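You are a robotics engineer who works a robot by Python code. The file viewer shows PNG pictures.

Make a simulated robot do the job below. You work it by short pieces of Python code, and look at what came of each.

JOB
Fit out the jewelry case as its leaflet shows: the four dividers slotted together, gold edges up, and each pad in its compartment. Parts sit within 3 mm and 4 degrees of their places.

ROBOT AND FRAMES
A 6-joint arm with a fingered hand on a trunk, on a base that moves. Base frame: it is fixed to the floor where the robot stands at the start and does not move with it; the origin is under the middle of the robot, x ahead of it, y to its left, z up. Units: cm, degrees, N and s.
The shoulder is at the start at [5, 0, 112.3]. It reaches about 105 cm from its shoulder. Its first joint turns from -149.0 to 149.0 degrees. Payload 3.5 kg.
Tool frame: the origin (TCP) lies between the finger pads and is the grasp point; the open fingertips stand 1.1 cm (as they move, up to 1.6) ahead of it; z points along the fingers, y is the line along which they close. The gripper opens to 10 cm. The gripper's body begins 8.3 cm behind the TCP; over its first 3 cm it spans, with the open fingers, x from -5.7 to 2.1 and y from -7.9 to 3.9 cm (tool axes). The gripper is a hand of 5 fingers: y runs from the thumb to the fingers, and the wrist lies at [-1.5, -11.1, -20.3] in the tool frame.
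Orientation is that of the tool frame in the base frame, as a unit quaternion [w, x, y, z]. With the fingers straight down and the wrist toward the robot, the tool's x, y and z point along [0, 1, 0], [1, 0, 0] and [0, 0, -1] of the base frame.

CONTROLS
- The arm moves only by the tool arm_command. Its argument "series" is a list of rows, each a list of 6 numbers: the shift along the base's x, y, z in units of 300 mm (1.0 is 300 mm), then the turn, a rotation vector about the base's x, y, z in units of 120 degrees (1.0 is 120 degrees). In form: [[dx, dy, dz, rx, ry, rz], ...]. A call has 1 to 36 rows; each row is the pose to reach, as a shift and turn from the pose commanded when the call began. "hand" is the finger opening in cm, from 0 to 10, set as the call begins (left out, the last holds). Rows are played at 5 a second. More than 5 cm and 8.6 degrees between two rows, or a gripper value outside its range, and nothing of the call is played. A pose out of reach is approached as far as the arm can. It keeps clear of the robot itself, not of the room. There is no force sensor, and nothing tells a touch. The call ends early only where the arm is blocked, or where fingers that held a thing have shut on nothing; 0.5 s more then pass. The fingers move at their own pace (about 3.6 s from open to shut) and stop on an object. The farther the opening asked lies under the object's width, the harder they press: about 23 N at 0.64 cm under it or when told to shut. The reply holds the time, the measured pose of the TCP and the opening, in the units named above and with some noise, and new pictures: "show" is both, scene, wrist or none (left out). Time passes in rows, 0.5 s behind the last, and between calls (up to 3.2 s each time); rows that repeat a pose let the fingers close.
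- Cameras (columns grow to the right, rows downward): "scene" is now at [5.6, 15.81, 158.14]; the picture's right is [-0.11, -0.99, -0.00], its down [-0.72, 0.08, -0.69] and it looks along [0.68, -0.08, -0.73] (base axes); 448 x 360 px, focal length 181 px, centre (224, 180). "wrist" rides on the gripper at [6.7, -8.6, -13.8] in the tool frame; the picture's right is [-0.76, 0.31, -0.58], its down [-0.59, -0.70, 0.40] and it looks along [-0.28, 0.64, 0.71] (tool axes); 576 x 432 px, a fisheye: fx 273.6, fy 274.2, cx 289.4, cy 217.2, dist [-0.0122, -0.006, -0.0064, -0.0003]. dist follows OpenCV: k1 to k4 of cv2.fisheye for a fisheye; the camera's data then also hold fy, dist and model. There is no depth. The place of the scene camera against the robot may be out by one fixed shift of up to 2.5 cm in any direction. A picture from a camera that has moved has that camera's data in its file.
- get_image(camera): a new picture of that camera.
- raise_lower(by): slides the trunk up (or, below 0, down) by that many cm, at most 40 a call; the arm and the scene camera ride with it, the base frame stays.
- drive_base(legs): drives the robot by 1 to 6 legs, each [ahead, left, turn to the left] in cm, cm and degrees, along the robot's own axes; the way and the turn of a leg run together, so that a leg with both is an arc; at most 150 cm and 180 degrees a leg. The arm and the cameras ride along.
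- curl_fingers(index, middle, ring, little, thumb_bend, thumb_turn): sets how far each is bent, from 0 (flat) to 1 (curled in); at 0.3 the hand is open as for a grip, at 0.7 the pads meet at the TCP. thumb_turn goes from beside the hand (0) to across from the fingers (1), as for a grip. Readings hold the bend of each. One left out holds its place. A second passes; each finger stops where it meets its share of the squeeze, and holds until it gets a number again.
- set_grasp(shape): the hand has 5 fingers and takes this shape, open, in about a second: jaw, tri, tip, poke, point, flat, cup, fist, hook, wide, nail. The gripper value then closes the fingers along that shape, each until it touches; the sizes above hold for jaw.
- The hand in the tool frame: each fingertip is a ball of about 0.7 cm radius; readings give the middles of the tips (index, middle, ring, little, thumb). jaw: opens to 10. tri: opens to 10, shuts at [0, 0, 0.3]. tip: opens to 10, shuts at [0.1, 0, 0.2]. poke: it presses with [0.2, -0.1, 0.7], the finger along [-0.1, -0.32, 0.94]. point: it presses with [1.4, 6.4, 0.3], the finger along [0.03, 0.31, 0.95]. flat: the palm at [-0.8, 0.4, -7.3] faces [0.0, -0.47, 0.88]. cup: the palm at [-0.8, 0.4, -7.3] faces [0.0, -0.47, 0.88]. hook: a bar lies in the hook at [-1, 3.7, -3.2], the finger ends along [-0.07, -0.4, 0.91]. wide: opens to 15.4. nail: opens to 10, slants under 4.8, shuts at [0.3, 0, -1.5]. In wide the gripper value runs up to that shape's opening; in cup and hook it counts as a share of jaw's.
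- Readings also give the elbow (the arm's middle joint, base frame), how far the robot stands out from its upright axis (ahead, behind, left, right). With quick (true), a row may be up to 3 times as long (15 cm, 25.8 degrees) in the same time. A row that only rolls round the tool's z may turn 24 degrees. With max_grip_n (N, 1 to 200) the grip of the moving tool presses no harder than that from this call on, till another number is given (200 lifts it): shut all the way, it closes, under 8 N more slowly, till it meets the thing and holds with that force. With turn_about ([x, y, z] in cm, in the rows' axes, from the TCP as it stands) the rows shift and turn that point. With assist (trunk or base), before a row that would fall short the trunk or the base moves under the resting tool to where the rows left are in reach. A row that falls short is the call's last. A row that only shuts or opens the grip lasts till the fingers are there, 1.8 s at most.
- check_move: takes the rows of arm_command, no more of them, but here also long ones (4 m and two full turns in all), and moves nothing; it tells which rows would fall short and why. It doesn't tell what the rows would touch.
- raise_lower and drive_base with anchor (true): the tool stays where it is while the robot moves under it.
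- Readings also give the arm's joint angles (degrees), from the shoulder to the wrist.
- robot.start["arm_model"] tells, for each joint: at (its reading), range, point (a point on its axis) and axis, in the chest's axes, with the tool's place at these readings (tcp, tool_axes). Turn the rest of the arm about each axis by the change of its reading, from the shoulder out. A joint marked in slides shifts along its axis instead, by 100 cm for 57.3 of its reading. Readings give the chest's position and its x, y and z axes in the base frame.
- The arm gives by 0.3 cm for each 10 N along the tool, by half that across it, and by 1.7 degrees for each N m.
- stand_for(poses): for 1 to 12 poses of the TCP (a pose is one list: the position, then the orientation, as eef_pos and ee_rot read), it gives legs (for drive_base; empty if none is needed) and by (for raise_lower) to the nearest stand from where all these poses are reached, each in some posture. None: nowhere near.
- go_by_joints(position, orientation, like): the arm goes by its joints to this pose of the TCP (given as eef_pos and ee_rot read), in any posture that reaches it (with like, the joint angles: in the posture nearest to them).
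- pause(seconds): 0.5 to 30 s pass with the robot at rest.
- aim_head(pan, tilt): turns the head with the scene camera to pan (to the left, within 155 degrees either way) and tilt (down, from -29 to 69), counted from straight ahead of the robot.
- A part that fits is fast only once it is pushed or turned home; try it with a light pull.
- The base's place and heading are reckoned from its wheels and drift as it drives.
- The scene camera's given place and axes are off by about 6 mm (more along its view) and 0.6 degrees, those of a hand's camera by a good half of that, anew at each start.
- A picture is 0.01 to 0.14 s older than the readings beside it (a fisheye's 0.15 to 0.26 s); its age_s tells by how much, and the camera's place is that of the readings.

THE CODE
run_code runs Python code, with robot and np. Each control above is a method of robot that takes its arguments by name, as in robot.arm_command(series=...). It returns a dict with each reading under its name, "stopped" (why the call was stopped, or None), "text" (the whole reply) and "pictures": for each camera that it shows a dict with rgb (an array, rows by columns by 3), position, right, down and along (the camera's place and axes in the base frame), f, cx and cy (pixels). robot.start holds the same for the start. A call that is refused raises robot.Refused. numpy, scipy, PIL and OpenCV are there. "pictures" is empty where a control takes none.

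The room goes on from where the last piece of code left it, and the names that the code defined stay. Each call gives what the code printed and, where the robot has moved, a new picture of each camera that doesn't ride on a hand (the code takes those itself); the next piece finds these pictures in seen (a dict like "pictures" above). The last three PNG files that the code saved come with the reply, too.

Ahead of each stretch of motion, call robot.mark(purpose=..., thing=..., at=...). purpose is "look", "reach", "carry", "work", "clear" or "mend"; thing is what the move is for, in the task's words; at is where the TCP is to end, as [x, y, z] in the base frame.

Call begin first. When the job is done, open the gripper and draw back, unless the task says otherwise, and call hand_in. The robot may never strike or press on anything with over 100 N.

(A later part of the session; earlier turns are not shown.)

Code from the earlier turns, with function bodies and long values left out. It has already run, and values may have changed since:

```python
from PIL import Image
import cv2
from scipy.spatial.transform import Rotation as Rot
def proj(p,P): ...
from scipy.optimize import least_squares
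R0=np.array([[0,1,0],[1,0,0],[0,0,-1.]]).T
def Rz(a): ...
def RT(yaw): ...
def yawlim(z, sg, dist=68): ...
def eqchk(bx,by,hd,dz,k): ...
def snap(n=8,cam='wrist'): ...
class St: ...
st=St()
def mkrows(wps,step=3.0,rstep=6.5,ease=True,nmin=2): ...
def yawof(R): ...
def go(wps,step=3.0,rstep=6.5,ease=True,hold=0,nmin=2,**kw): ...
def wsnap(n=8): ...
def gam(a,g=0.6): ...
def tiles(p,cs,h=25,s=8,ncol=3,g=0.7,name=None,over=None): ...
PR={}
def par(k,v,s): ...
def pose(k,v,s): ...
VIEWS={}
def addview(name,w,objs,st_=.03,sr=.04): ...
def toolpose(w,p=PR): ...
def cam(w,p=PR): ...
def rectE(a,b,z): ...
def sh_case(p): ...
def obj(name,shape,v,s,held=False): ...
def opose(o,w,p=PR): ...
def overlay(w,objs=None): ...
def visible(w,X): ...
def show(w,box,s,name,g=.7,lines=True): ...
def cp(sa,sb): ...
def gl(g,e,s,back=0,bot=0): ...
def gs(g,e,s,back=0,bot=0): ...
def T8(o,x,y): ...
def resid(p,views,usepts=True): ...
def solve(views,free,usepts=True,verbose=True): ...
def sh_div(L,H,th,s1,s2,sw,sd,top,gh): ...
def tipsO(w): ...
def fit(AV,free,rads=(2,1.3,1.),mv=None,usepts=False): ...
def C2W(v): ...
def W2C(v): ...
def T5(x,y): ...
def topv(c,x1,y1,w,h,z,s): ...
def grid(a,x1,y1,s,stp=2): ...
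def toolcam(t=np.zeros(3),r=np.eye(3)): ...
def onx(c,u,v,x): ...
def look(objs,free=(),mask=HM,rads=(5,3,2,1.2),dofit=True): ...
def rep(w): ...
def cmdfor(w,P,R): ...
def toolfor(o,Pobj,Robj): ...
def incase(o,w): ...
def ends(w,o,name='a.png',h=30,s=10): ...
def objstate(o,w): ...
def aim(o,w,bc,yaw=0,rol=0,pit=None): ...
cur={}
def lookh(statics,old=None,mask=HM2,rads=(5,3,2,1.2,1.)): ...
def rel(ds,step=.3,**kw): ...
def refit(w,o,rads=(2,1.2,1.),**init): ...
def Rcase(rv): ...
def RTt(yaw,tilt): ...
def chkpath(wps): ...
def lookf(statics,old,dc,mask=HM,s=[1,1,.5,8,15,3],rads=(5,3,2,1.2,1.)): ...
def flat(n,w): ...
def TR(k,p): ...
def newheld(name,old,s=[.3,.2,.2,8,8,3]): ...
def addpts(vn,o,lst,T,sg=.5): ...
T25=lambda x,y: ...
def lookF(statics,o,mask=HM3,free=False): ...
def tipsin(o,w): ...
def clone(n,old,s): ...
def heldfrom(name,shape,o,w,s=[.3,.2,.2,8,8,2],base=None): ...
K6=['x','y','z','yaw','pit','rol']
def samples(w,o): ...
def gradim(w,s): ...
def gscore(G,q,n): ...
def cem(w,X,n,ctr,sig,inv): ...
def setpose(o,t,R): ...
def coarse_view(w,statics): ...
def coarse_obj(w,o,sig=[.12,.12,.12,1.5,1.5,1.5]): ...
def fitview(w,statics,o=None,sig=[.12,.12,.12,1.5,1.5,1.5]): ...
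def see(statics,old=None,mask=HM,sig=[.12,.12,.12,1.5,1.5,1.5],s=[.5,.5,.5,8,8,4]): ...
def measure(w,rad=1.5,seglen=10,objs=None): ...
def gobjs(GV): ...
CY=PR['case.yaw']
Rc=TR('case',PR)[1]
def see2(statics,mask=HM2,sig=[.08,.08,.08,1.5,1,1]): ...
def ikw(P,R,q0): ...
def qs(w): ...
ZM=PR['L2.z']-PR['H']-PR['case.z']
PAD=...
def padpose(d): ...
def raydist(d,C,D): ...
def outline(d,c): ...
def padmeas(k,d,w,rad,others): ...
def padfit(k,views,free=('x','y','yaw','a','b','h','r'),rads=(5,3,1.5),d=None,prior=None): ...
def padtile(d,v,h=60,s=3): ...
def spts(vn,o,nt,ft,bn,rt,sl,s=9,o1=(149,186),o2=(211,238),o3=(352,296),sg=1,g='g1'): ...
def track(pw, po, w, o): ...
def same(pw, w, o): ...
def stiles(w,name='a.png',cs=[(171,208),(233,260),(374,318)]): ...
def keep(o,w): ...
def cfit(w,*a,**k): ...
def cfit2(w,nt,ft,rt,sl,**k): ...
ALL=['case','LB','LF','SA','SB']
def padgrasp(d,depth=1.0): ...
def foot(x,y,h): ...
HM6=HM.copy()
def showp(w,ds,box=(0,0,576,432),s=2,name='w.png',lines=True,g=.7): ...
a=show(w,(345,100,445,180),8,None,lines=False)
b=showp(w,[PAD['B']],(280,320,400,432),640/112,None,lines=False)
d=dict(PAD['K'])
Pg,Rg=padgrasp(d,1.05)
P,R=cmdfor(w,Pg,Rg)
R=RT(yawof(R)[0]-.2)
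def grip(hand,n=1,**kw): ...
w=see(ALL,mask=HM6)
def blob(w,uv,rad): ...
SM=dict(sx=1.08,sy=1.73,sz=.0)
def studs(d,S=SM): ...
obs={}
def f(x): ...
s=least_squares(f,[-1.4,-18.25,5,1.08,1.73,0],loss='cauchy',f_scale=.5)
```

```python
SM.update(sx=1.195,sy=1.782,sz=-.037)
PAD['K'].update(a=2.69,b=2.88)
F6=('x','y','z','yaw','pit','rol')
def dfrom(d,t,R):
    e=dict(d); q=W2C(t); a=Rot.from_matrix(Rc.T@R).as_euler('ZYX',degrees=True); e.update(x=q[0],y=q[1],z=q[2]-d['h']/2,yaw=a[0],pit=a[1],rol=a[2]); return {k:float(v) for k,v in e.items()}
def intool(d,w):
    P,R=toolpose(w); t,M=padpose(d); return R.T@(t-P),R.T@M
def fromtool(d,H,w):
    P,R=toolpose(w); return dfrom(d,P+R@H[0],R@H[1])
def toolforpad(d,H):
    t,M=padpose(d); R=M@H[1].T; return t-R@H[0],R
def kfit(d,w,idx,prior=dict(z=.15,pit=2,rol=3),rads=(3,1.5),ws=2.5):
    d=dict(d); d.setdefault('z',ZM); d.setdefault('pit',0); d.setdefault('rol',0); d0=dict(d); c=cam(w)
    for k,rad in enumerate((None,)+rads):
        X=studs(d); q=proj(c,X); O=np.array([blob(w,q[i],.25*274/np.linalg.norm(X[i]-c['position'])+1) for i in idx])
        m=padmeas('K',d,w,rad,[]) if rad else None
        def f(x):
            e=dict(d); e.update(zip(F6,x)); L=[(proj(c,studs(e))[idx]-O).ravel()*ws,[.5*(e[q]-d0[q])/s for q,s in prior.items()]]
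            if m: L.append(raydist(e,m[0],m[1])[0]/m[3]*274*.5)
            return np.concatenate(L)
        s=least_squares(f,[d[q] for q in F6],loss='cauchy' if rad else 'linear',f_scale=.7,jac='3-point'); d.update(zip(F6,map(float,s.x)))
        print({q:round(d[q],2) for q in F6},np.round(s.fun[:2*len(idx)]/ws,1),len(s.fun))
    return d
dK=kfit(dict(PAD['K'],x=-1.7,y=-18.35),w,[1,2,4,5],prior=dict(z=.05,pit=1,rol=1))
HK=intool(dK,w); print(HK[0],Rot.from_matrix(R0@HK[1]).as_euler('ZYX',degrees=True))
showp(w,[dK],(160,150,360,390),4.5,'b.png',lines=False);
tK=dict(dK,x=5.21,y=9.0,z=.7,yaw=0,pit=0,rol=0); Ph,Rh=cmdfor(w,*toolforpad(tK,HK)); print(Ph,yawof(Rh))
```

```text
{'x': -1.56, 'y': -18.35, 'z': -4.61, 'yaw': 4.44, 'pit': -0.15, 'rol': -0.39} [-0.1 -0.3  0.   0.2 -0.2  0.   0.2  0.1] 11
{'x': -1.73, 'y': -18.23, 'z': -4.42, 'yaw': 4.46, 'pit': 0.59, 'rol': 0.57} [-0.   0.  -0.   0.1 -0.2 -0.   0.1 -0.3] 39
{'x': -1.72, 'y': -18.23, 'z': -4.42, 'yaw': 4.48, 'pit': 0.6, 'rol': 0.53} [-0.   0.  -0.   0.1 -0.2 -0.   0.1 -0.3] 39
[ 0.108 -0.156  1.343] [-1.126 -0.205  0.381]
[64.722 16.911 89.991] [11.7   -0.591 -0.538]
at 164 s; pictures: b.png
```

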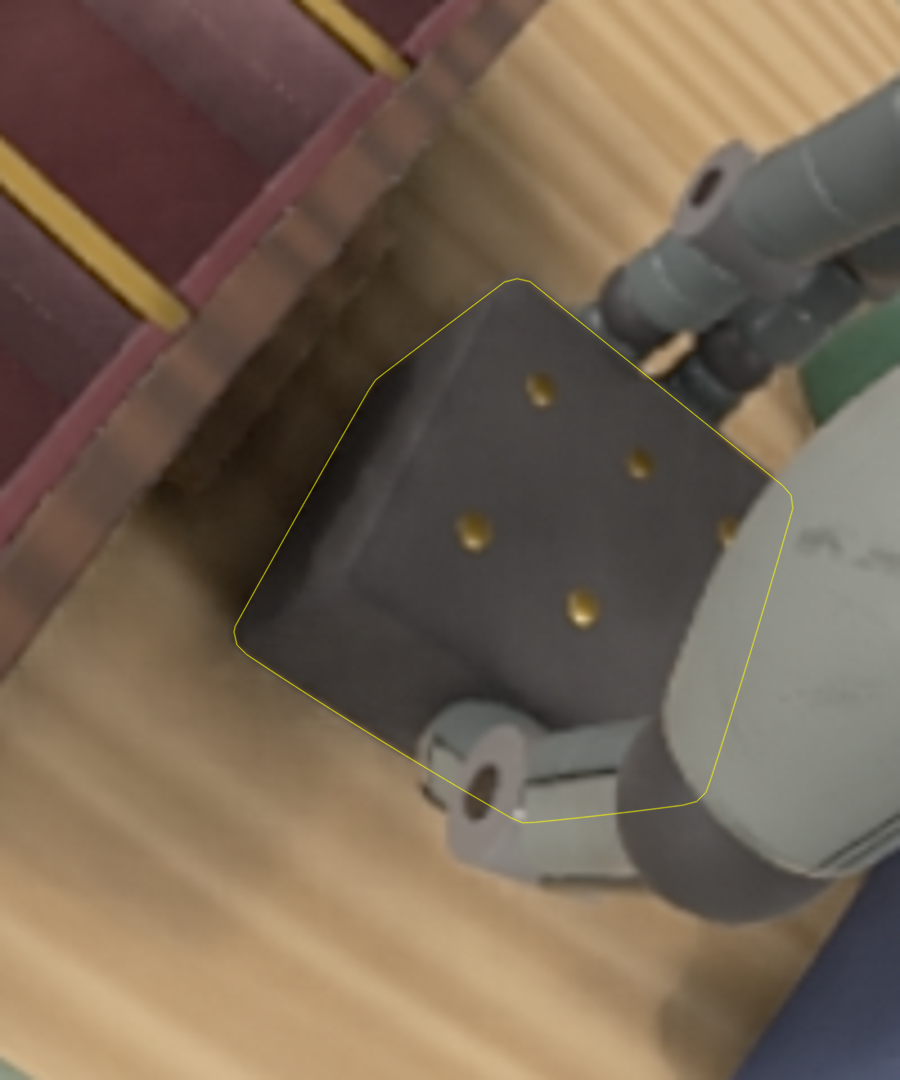

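```python
tK=dict(dK,x=5.21,y=9.0,z=.6,yaw=0,pit=0,rol=0); Ph,Rh=toolforpad(tK,HK); Rh=RT(yawof(Rh)[0]); Ph=Ph+[.2,.25,0]
robot.mark(purpose='carry',thing='black pad',at=[float(v) for v in Ph-[0,0,3.2]])
P0=st.P.copy(); zt=Ph[2]+1.2
r=go([(np.r_[P0[:2],zt-1.6],st.R),(np.r_[P0[:2]+.1*(Ph-P0)[:2],zt],st.R),(np.r_[P0[:2]+.85*(Ph-P0)[:2],zt],Rh),(Ph,Rh)],step=2.4)
print(r['fingertips'])
def padmask(d,H,w,base,grow=4):
    c=cam(w); e=fromtool(d,H,w); m=np.zeros_like(base); cv2.fillPoly(m,[np.round(proj(c,outline(e,c))).astype(np.int32)],1); return np.maximum(base,cv2.dilate(m,np.ones((2*grow+1,)*2,np.uint8)))
def seeK(old):
    global HK,dK
    w=see(ALL,mask=padmask(dK,HK,old,HM6)); m=w['mask']; w['mask']=HM6
    dK=kfit(fromtool(dK,HK,w),w,[1,2,4,5],prior=dict(z=.1,pit=1,rol=2)); w['mask']=m; HK=intool(dK,w); print('in tool',HK[0],Rot.from_matrix(R0@HK[1]).as_euler('ZYX',degrees=True)); return w
w=seeK(w)
showp(w,[dK]); showp(w,[dK],(160,150,360,390),4.5,'b.png');
```

```text
16 rows; stopped None | cmd [64.712 16.941 90.052] [11.707  0.     0.   ] | read [64.37, 16.85, 89.95] [12.018 -0.017  0.161] gap 4.93 J [-1.1, 81.6, 0.0, 15.0, -28.5, -55.5, 52.2]
[[0.92, 3.07, 0.4], [-0.9, 3.03, 0.42], [-2.34, -1.92, -5.4], [-3.25, -1.68, -6.32], [0.01, -3.41, 0.28]]
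cam in read tool [  6.731  -8.57  -13.804]  in cmd tool [  6.626  -8.964 -13.718] [0. 0. 0.]
W70 true [64.401 16.645 90.006] [12.028  0.029  0.328]  true-cmd [-0.31  -0.295 -0.046] [0.315 0.096 0.321]
TCP in case [5.256 8.88  4.167] rms 0.650569531368997
{'x': 5.06, 'y': 8.95, 'z': 0.58, 'yaw': -0.25, 'pit': 0.14, 'rol': -0.24} [ 0.   0.  -0.1  0.  -0.1 -0.1  0.1  0. ] 11
{'x': 4.83, 'y': 9.06, 'z': 0.82, 'yaw': -0.28, 'pit': 1.95, 'rol': -0.16} [ 0.6  0.4  0.  -0.  -0.   0.  -0.2 -0.2] 59
{'x': 4.75, 'y': 9.08, 'z': 0.91, 'yaw': -0.3, 'pit': 2.67, 'rol': -0.41} [ 0.9  0.5  0.  -0.  -0.   0.1 -0.3 -0.2] 60
in tool [ 0.207 -0.503  0.989] [-1.757  2.621 -0.744]
at 168 s; pictures: scene, w.png, b.png
```

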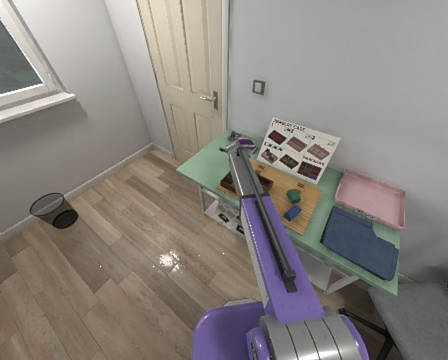

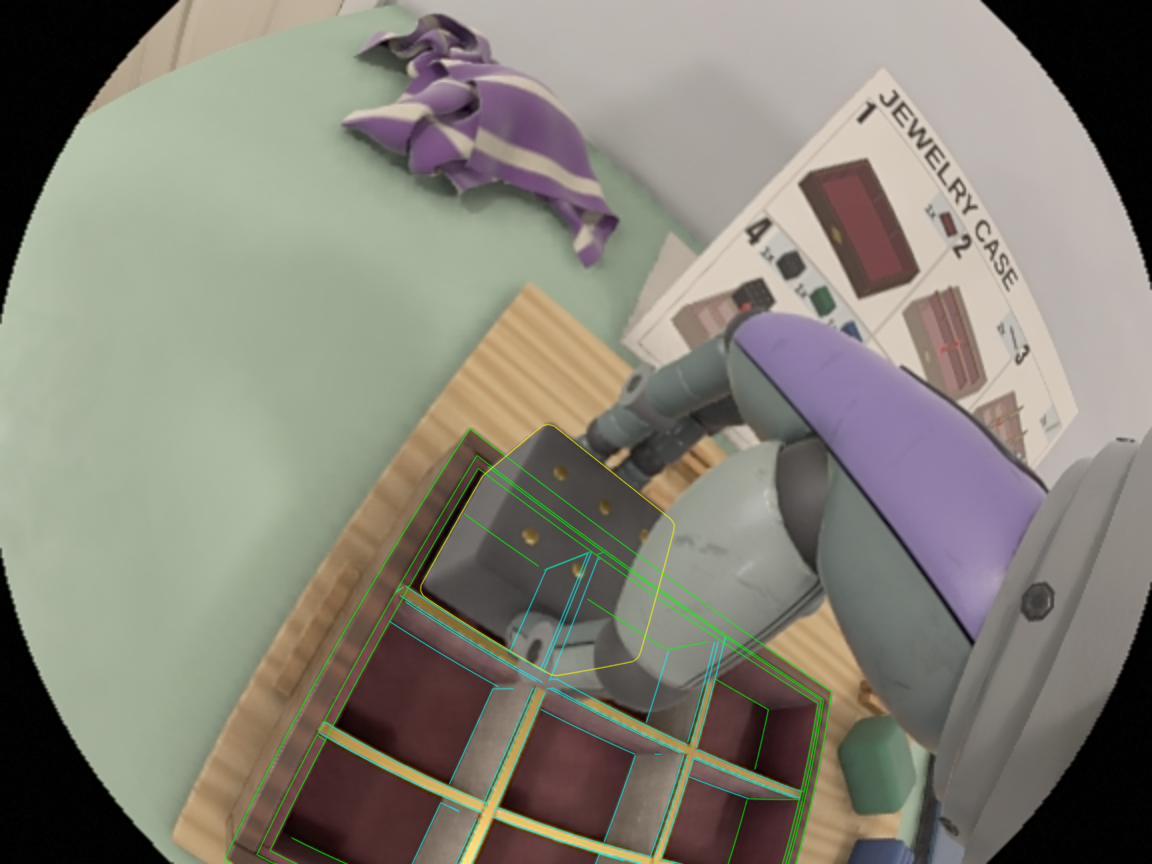

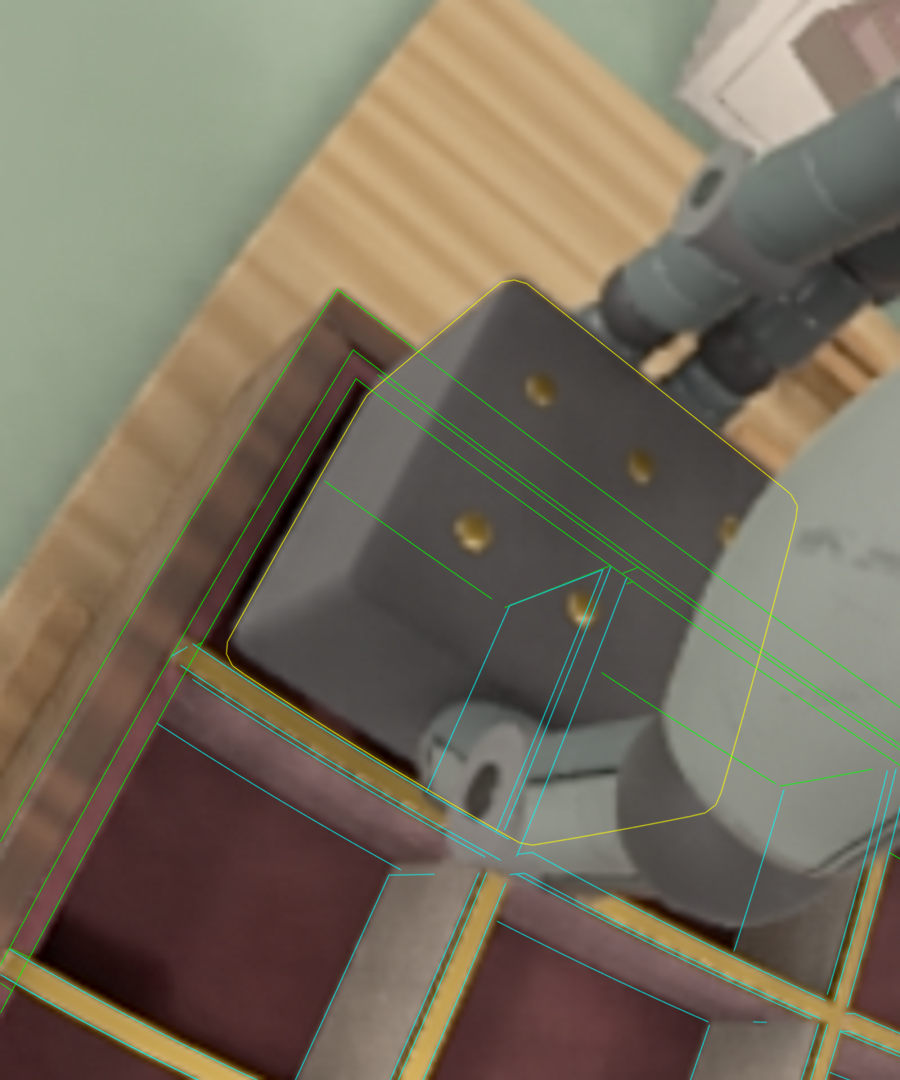

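```python
w69=VIEWS['W69']; w69['mask']=HM6
dK=kfit(dict(PAD['K'],x=-1.7,y=-18.35),w69,[1,2,4,5],prior=dict(z=.05,pit=1,rol=1)); HK=intool(dK,w69)
dK=kfit(fromtool(dK,HK,w),w,[1,2,4,5],prior=dict(z=.1,pit=1,rol=2),rads=()); HK=intool(dK,w)
for n in ALL[1:]: print(n,W2C(opose(n,PR,w)[0]) if False else np.round(W2C(np.array([PR[n+'.'+k] for k in K6[:3]])),2))
def seeK(old,idx=[1,2,4,5]):
    global HK,dK
    w=see(ALL,mask=padmask(dK,HK,old,HM6))
    dK=kfit(fromtool(dK,HK,w),w,idx,prior=dict(z=.3,pit=2,rol=3),rads=()); HK=intool(dK,w); print('in tool',HK[0],Rot.from_matrix(R0@HK[1]).as_euler('ZYX',degrees=True)); return w
r=rel([(.10,.09,-.35),(.10,.09,-1.7)],step=.35); print(r['fingertips'])
w=seeK(w)
showp(w,[dK],(160,150,360,390),4.5,'b.png');
```

```text
{'x': -1.56, 'y': -18.35, 'z': -4.61, 'yaw': 4.44, 'pit': -0.15, 'rol': -0.39} [-0.1 -0.3  0.   0.2 -0.2  0.   0.2  0.1] 11
{'x': -1.73, 'y': -18.23, 'z': -4.42, 'yaw': 4.46, 'pit': 0.59, 'rol': 0.57} [-0.   0.  -0.   0.1 -0.2 -0.   0.1 -0.3] 39
{'x': -1.72, 'y': -18.23, 'z': -4.42, 'yaw': 4.48, 'pit': 0.6, 'rol': 0.53} [-0.   0.  -0.   0.1 -0.2 -0.   0.1 -0.3] 39
{'x': 5.06, 'y': 8.95, 'z': 0.58, 'yaw': -0.25, 'pit': 0.14, 'rol': -0.24} [ 0.   0.  -0.1  0.  -0.1 -0.1  0.1  0. ] 11
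LB [ 2.25 -0.2  -0.29]
LF [-3.26 -0.02 -0.3 ]
SA [-0.23  5.82 -0.3 ]
SB [ 0.01 -2.48 -0.22]
5 rows; stopped None | cmd [64.794 17.048 88.352] [11.707  0.     0.   ] | read [64.44, 16.73, 88.34] [12.018  0.127  0.339] gap 4.83 J [-1.0, 80.4, 0.0, 15.2, -28.8, -54.3, 52.8]
[[0.92, 3.07, 0.4], [-0.9, 3.03, 0.42], [-2.34, -1.92, -5.4], [-3.25, -1.68, -6.32], [0.02, -3.43, 0.28]]
cam in read tool [  6.942  -8.436 -13.75 ]  in cmd tool [  6.576  -8.854 -13.798] [0. 0. 0.]
W71 true [64.527 16.888 88.382] [11.946  0.453  0.854]  true-cmd [-0.267 -0.16   0.03 ] [0.743 0.619 0.236]
TCP in case [5.424 9.095 2.543] rms 0.6349440436507514
{'x': 5.16, 'y': 9.18, 'z': -0.98, 'yaw': -0.44, 'pit': 0.73, 'rol': -0.49} [-0. -0.  0.  0.  0.  0. -0. -0.] 11
in tool [ 0.07  -0.253  1.259] [-1.804  0.239 -1.328]
at 170 s; pictures: scene, b.png
```

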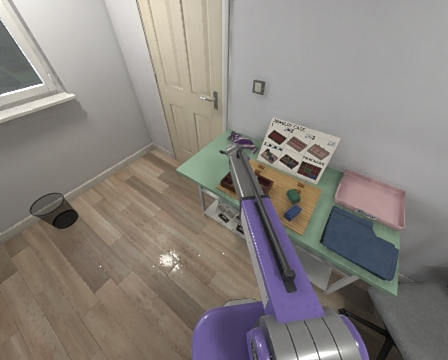

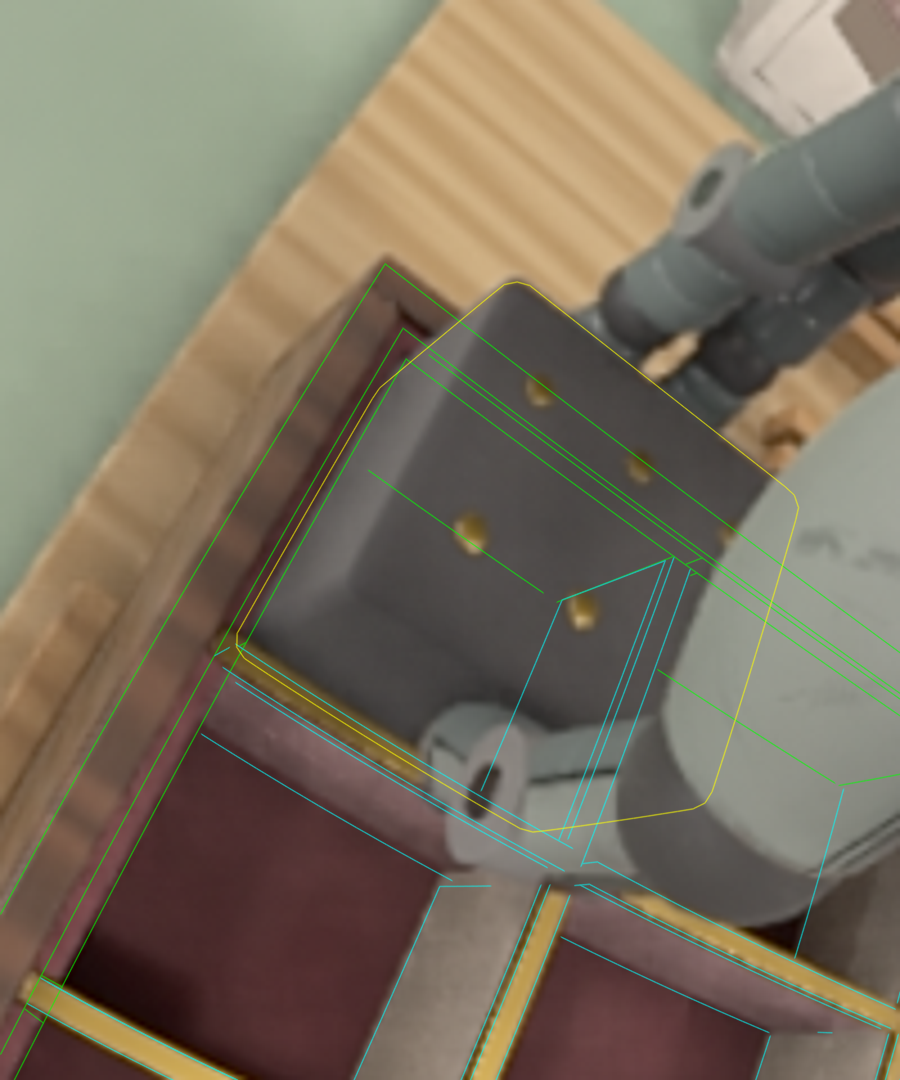

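```python
r=rel([(0,-.05,-1.3)],step=.45); print(r['fingertips'])
robot.mark(purpose='clear',thing='black pad',at=[float(v) for v in st.P+[0,0,3]])
r=grip(6.8)
dK2=dict(dK,x=5.21,y=9.,z=-3.9,yaw=0,pit=0,rol=0)
def staticmask(ds,base,grow=4):
    # mask of seated pads as seen from the commanded pose
    w0=dict(cur['w']); c=cam(w0); P0,R0_=toolpose(w0); M=st.R@w0['cmdR'].T; P1=st.P+(P0-w0['cmdP'])
    c=dict(c,position=P1+M@(c['position']-P0),right=M@c['right'],down=M@c['down'],along=M@c['along']); m=np.zeros_like(base)
    for d in ds:
        e=dict(d,z=-.5,h=d['z']+d['h']+.5,r=.3); cv2.fillPoly(m,[np.round(proj(c,outline(e,c))).astype(np.int32)],1)
    return np.maximum(base,cv2.dilate(m,np.ones((2*grow+1,)*2,np.uint8)))
w=see(ALL,mask=staticmask([dK2],HM6))
dK=kfit(dK2,w,[1,2,3,4,5],prior=dict(z=1,pit=2,rol=3),rads=())
showp(w,[dK],(160,150,360,390),4.5,'b.png',lines=False);
```

```text
3 rows; stopped None | cmd [64.803 16.998 87.052] [11.707  0.     0.   ] | read [64.46, 16.86, 87.1] [12.018 -0.123  0.395] gap 4.83 J [-1.0, 79.5, 0.0, 15.3, -29.3, -53.5, 53.5]
[[0.92, 3.07, 0.4], [-0.9, 3.03, 0.42], [-2.34, -1.92, -5.4], [-3.25, -1.68, -6.32], [0.02, -3.43, 0.28]]
172.4 None gap 7.02 [[0.92, 4.1, 0.39], [-0.88, 4.17, 0.44], [-2.3, -1.81, -4.32], [-3.28, -1.58, -5.09], [0.02, -4.2, 0.27]] [0.43, 0.42, 0.96, 0.97, 0.42, 0.99]
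cam in read tool [  6.691  -8.44  -13.608]  in cmd tool [  6.481  -8.893 -13.738] [0. 0. 0.]
W72 true [64.557 16.851 87.207] [11.949  0.32   0.869]  true-cmd [-0.246 -0.147  0.155] [0.785 0.491 0.239]
TCP in case [5.447 9.054 1.368] rms 0.682807301452882
{'x': 5.13, 'y': 9.16, 'z': -3.54, 'yaw': -0.19, 'pit': 0.46, 'rol': 0.69} [-0.  -0.  -0.  -0.  -0.1 -0.   0.2  0.1 -0.1 -0. ] 13
at 172 s; pictures: scene, b.png
```

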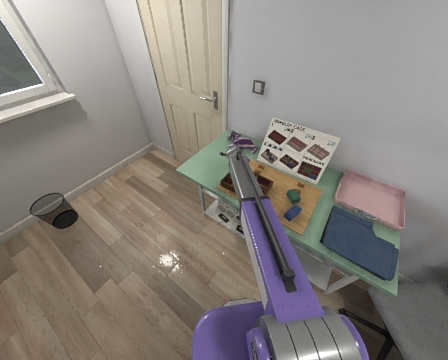

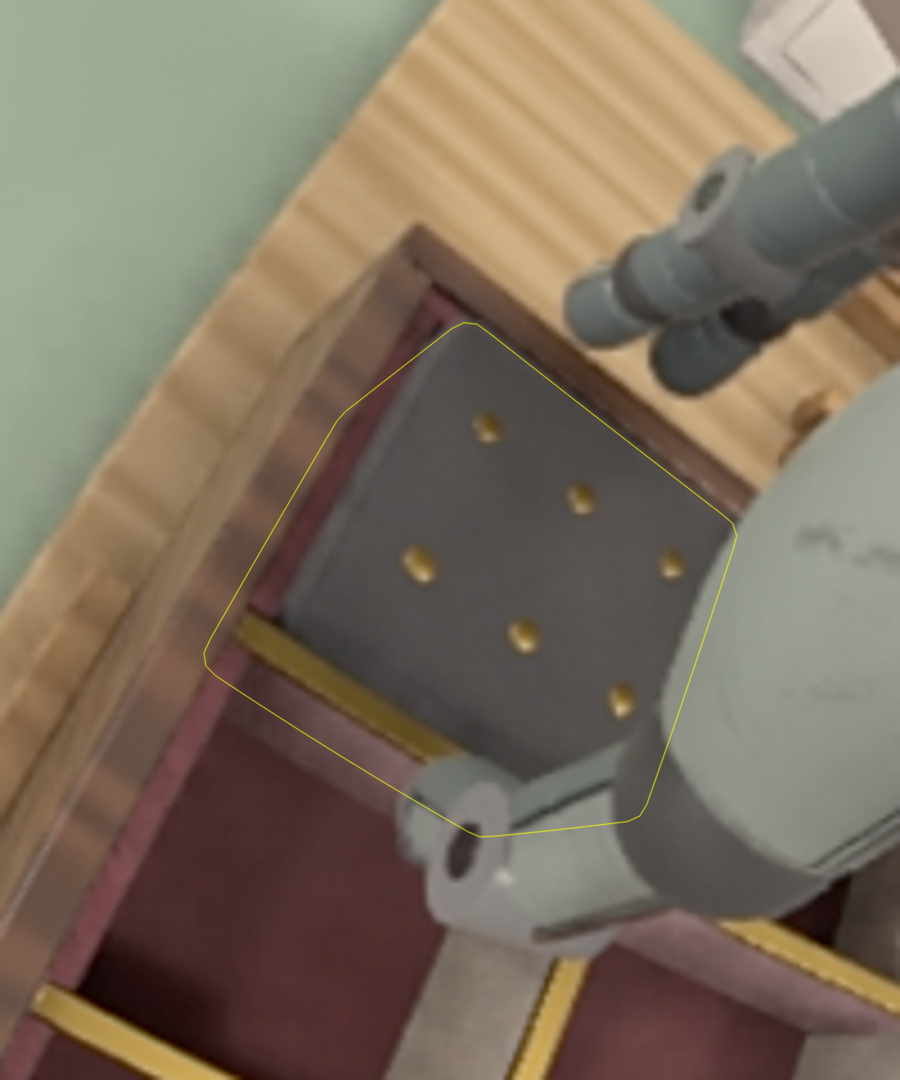

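```python
PAD['K']=dK2
Pg,Rg=padgrasp(PAD['G'],1.3); off=np.array([.2,.2,0])
robot.mark(purpose='reach',thing='green pad',at=[float(v) for v in Pg])
P0=st.P.copy(); Ph=Pg+off+[0,0,3.2]; zt=P0[2]+3
r=go([(P0+[0,0,2],st.R),(np.r_[P0[:2]+.12*(Ph-P0)[:2],zt],RT(8)),(np.r_[P0[:2]+.88*(Ph-P0)[:2],zt-.5],RT(CY+PAD['G']['yaw']+3)),(Ph,Rg)],step=3)
w=see(ALL,mask=staticmask([dK2],HM6))
showp(w,PAD.values());
```

```text
14 rows; stopped None | cmd [ 73.2   -17.613  87.971] [-29.883   0.      0.   ] | read [73.09, -17.67, 87.91] [-29.998   0.183   0.37 ] gap 6.91 J [20.7, 78.2, 0.0, 8.7, -35.9, -63.4, 73.8]
cam in read tool [  6.695  -8.684 -13.799]  in cmd tool [  6.519  -8.693 -13.809] [0. 0. 0.]
W73 true [ 73.163 -17.727  87.915] [-29.979   0.094   0.308]  true-cmd [-0.036 -0.113 -0.056] [ 0.314 -0.073 -0.096]
TCP in case [  7.556 -26.517   2.074] rms 0.32251291809808114
at 176 s; pictures: scene, w.png
```

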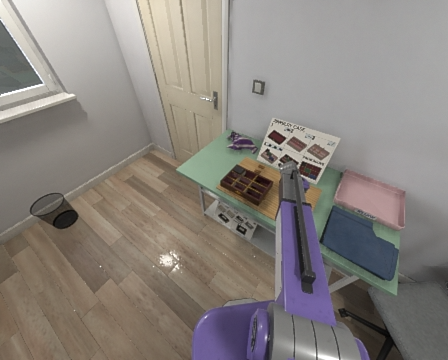

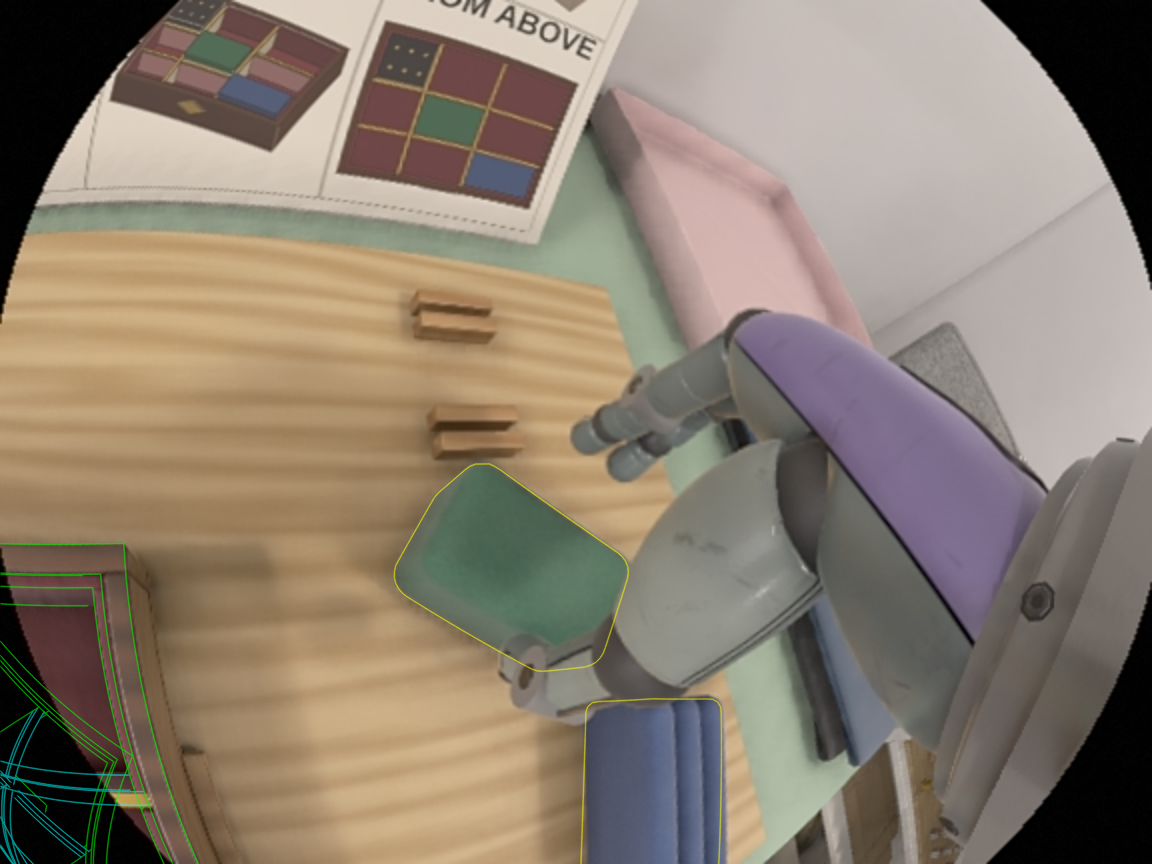

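```python
Kold=dict(x=-1.41,y=-18.3,yaw=5.1,a=2.69,b=2.88,h=4.54,r=.32)
PAD['K']=Kold
padfit('G',['W73','W67','W66','W60','W58','W68','W47','W50','W53'],rads=(2.5,1.5))
g1=padfit('G',['W73'],free=('x','y','yaw'),rads=(2.5,1.5),d=dict(PAD['G']))
g2=padfit('G',['W73'],free=('x','y','yaw','z'),rads=(2.5,1.5),d=dict(PAD['G'],z=ZM))
PAD['K']=dK2
showp(w,[g1],(180,190,340,370),6,'b.png',lines=False);
```

```text
G {'x': 7.42, 'y': -26.58, 'yaw': -40.01, 'a': 2.45, 'b': 3.84, 'h': 4.51, 'r': 0.82} med 0.23 294
G {'x': 7.39, 'y': -26.59, 'yaw': -40.28, 'a': 2.45, 'b': 3.84, 'h': 4.51, 'r': 0.82} med 0.17 51
G {'x': 7.39, 'y': -26.57, 'yaw': -40.24, 'a': 2.45, 'b': 3.84, 'h': 4.51, 'r': 0.82, 'z': -4.65} med 0.16 51
at 176 s; pictures: b.png
```

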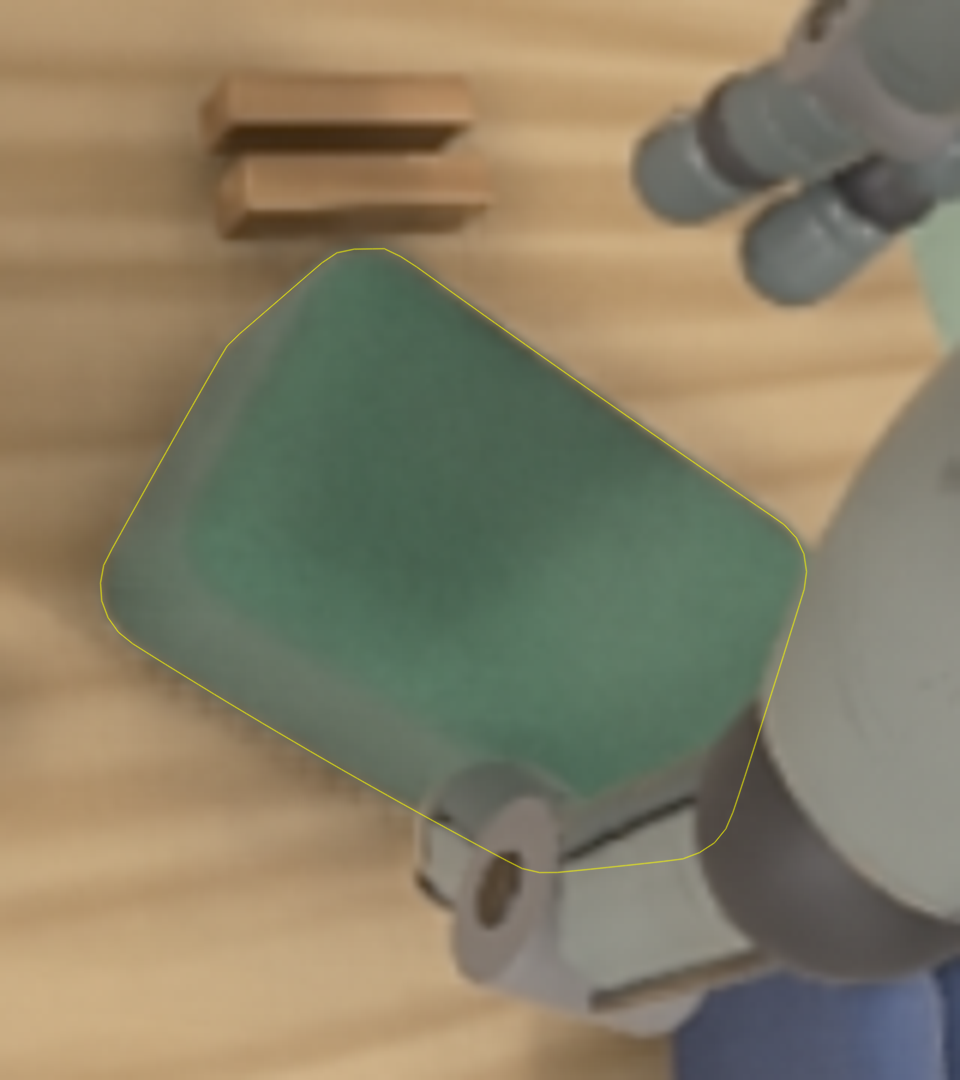

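```python
Pg,Rg=padgrasp(g1,1.25); P,R=cmdfor(w,Pg+Rg@[0,.1,0],Rg); R=RT(yawof(R)[0]+.5)
r=go([(P,R)],step=1.3)
r=grip(0,max_grip_n=8)
w=see(ALL,mask=HM6)
def gfit(k,d,w,prior=dict(z=.1,pit=1,rol=1),rads=(3,2,1.2),mask=None):
    m=w['mask']; w['mask']=HM6 if mask is None else mask; d=dict(d); d.setdefault('z',ZM); d.setdefault('pit',0); d.setdefault('rol',0)
    d=padfit(k,[w['name']],free=F6,rads=rads,d=d,prior=prior); w['mask']=m; H=intool(d,w); print('in tool',H[0],Rot.from_matrix(R0@H[1]).as_euler('ZYX',degrees=True)); return d,H
dG,HG=gfit('G',g1,w,rads=(5,3,1.5),prior=dict(z=.05,pit=.7,rol=.7))
showp(w,[dG],(160,150,360,390),4.5,'b.png',lines=False);
```

```text
4 rows; stopped None | cmd [ 73.139 -17.762  84.819] [-29.104   0.      0.   ] | read [72.96, -17.83, 84.75] [-28.918   0.139   0.215] gap 6.91 J [20.9, 75.4, 0.0, 8.9, -36.5, -60.5, 74.5]
179.4 None gap 4.34 [[0.78, 2.68, 0.44], [-0.93, 2.64, 0.41], [-2.41, -1.72, -4.59], [-3.22, -1.73, -5.49], [0.11, -3.2, 0.35]] [0.54, 0.54, 0.97, 1.0, 0.52, 1.0]
cam in read tool [  6.819  -8.517 -13.717]  in cmd tool [  6.599  -8.628 -13.701] [0. 0. 0.]
W74 true [ 73.023 -17.757  84.65 ] [-29.115   0.036   0.222]  true-cmd [-0.116  0.005 -0.169] [ 0.212 -0.076 -0.011]
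TCP in case [  7.413 -26.52   -1.191] rms 0.5784718259243413
G {'x': 7.32, 'y': -26.42, 'yaw': -40.98, 'a': 2.45, 'b': 3.84, 'h': 4.51, 'r': 0.82, 'z': -4.77, 'pit': -0.16, 'rol': 0.67} med 0.15 54
in tool [ 0.018 -0.136  1.328] [-1.28  -0.207  0.454]
at 179 s; pictures: scene, b.png
```

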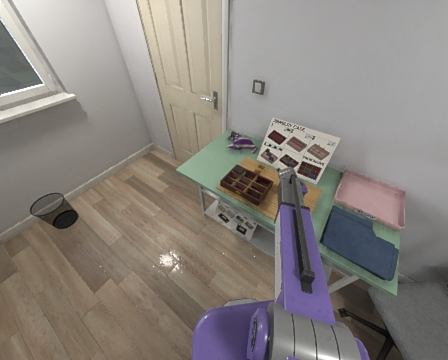

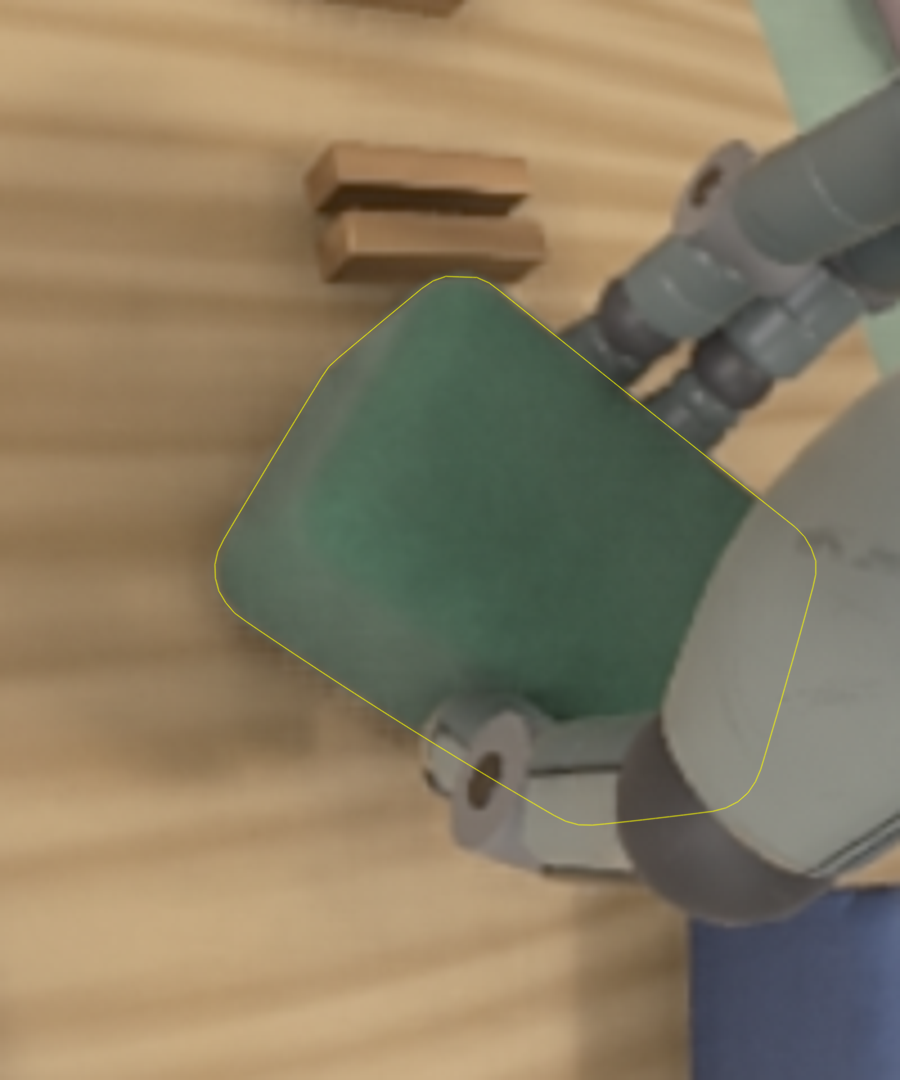

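```python
tG=dict(dG,x=-.53,y=1.65,z=.3,yaw=0,pit=0,rol=0); Ph,Rh=toolforpad(tG,HG); Rh=RT(yawof(Rh)[0]-.1); Ph=Ph+[.25,.25,0]
robot.mark(purpose='carry',thing='green pad',at=[float(v) for v in Ph-[0,0,2.9]])
P0=st.P.copy(); zt=Ph[2]+1.5
r=go([(np.r_[P0[:2],zt-1.8],st.R),(np.r_[P0[:2]+.1*(Ph-P0)[:2],zt],RT(-25)),(np.r_[P0[:2]+.87*(Ph-P0)[:2],zt],RT(9)),(Ph,Rh)],step=2.4)
print(r['fingertips'])
wg=w
w=see(ALL,mask=padmask(dG,HG,wg,staticmask([dK2],HM6)))
d0=fromtool(dG,HG,w); print({q:round(d0[q],2) for q in F6})
d1,H1=gfit('G',d0,w,rads=(1.5,1.))
kfit(dK2,w,[0,1,2,3,4,5],prior=dict(z=1,pit=2,rol=3),rads=())
showp(w,[d0,dK2]); showp(w,[d0],(160,150,360,390),4.5,'b.png');
```

```text
16 rows; stopped None | cmd [60.431  8.748 89.72 ] [11.761  0.     0.   ] | read [60.17, 8.55, 89.54] [11.607  0.322  0.033] gap 4.18 J [0.2, 80.2, 0.0, 9.9, -28.5, -54.0, 51.9]
[[0.78, 2.68, 0.44], [-0.93, 2.64, 0.41], [-2.38, -2.02, -5.53], [-3.22, -1.69, -6.39], [-0.04, -3.31, 0.31]]
cam in read tool [  6.728  -8.692 -13.777]  in cmd tool [  6.603  -8.892 -13.65 ] [0. 0. 0.]
W75 true [60.21   8.498 89.443] [11.713  0.36   0.07 ]  true-cmd [-0.222 -0.249 -0.277] [-0.004  0.367 -0.047]
TCP in case [-0.361  1.641  3.604] rms 0.7583105711066105
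{'x': -0.51, 'y': 1.66, 'z': 0.02, 'yaw': -0.15, 'pit': 0.16, 'rol': 0.52}
G {'x': -0.54, 'y': 1.63, 'yaw': 0.64, 'a': 2.45, 'b': 3.84, 'h': 4.51, 'r': 0.82, 'z': 0.0, 'pit': 0.66, 'rol': -0.2} med 0.13 53
in tool [-0.013 -0.172  1.351] [-0.493  0.287 -0.274]
{'x': 5.16, 'y': 9.01, 'z': -3.82, 'yaw': 0.17, 'pit': 0.24, 'rol': 0.02} [-0.1  0.1 -0.  -0.2  0.2  0.1  0.2  0.1 -0.2 -0.2 -0.1  0. ] 15
at 183 s; pictures: scene, w.png, b.png
```

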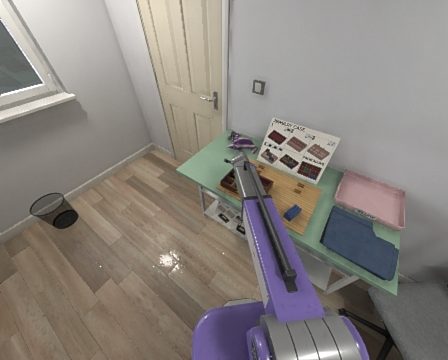

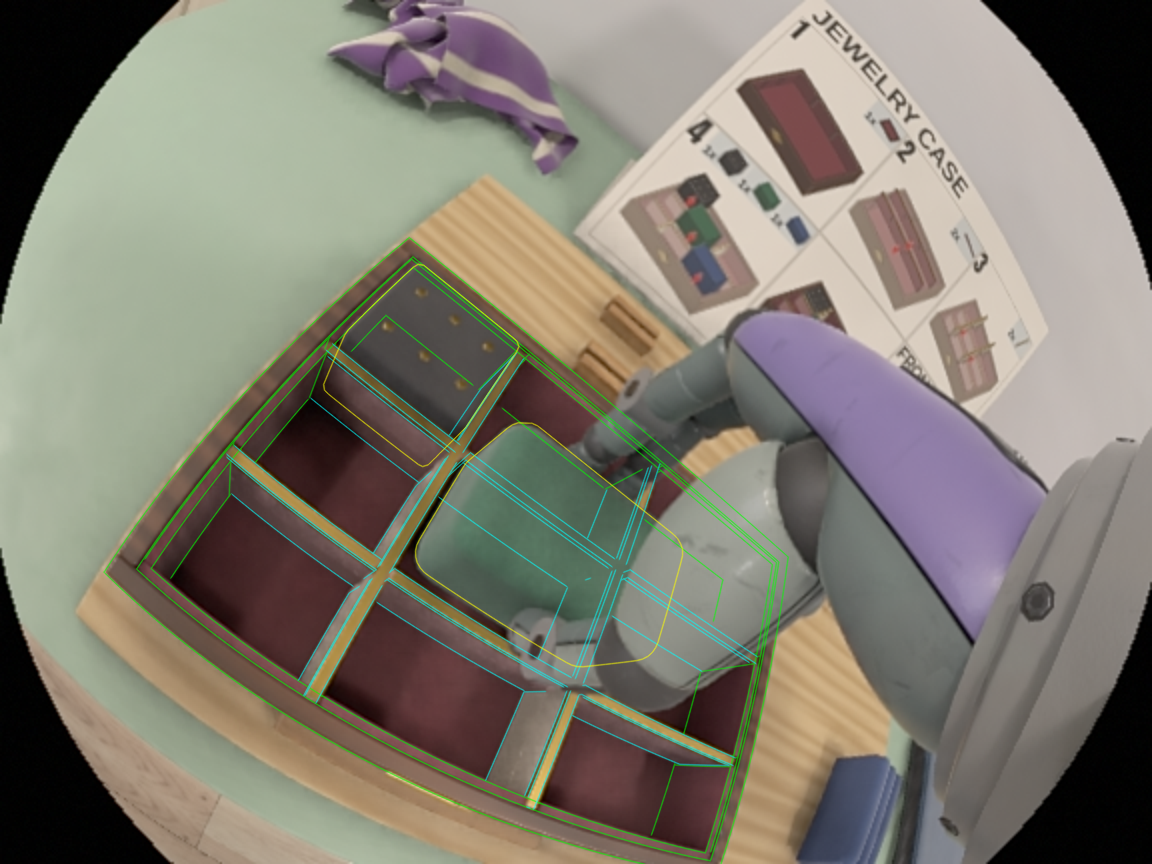

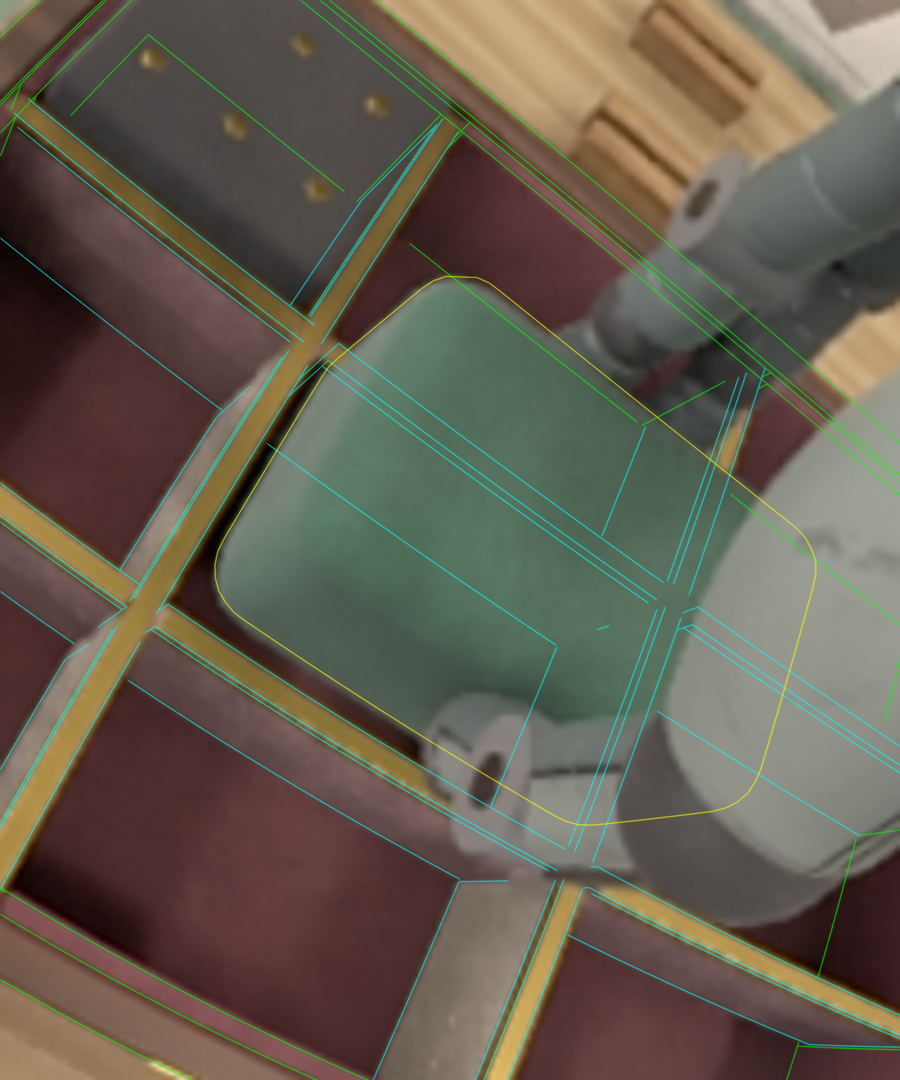

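```python
dG,HG=d1,H1
R1=Rz(-.4)@st.R
r=go([(st.P+[0,0,-.4],R1),(st.P+[0,0,-2.6],R1)],step=.4,ease=False); print(r['fingertips'])
wg=w
w=see(ALL,mask=padmask(dG,HG,wg,staticmask([dK2],HM6)))
d0=fromtool(dG,HG,w); print({q:round(d0[q],2) for q in F6})
showp(w,[d0],(160,150,360,390),4.5,'b.png');
```

```text
7 rows; stopped None | cmd [60.431  8.748 87.12 ] [11.361  0.     0.   ] | read [60.15, 8.65, 87.02] [11.607  0.234  0.105] gap 4.18 J [0.2, 78.0, 0.0, 10.2, -29.3, -52.1, 53.3]
[[0.78, 2.68, 0.44], [-0.93, 2.64, 0.41], [-2.38, -2.02, -5.53], [-3.22, -1.69, -6.39], [-0.04, -3.31, 0.31]]
cam in read tool [  6.681  -8.653 -13.823]  in cmd tool [  6.578  -8.92  -13.77 ] [0. 0. 0.]
W76 true [60.172  8.493 87.091] [11.704  0.371  0.321]  true-cmd [-0.26  -0.254 -0.029] [0.24  0.427 0.342]
TCP in case [-0.399  1.643  1.252] rms 0.9457978017061982
{'x': -0.58, 'y': 1.63, 'z': -2.35, 'yaw': 0.63, 'pit': 0.67, 'rol': 0.05}
at 185 s; pictures: scene, b.png
```

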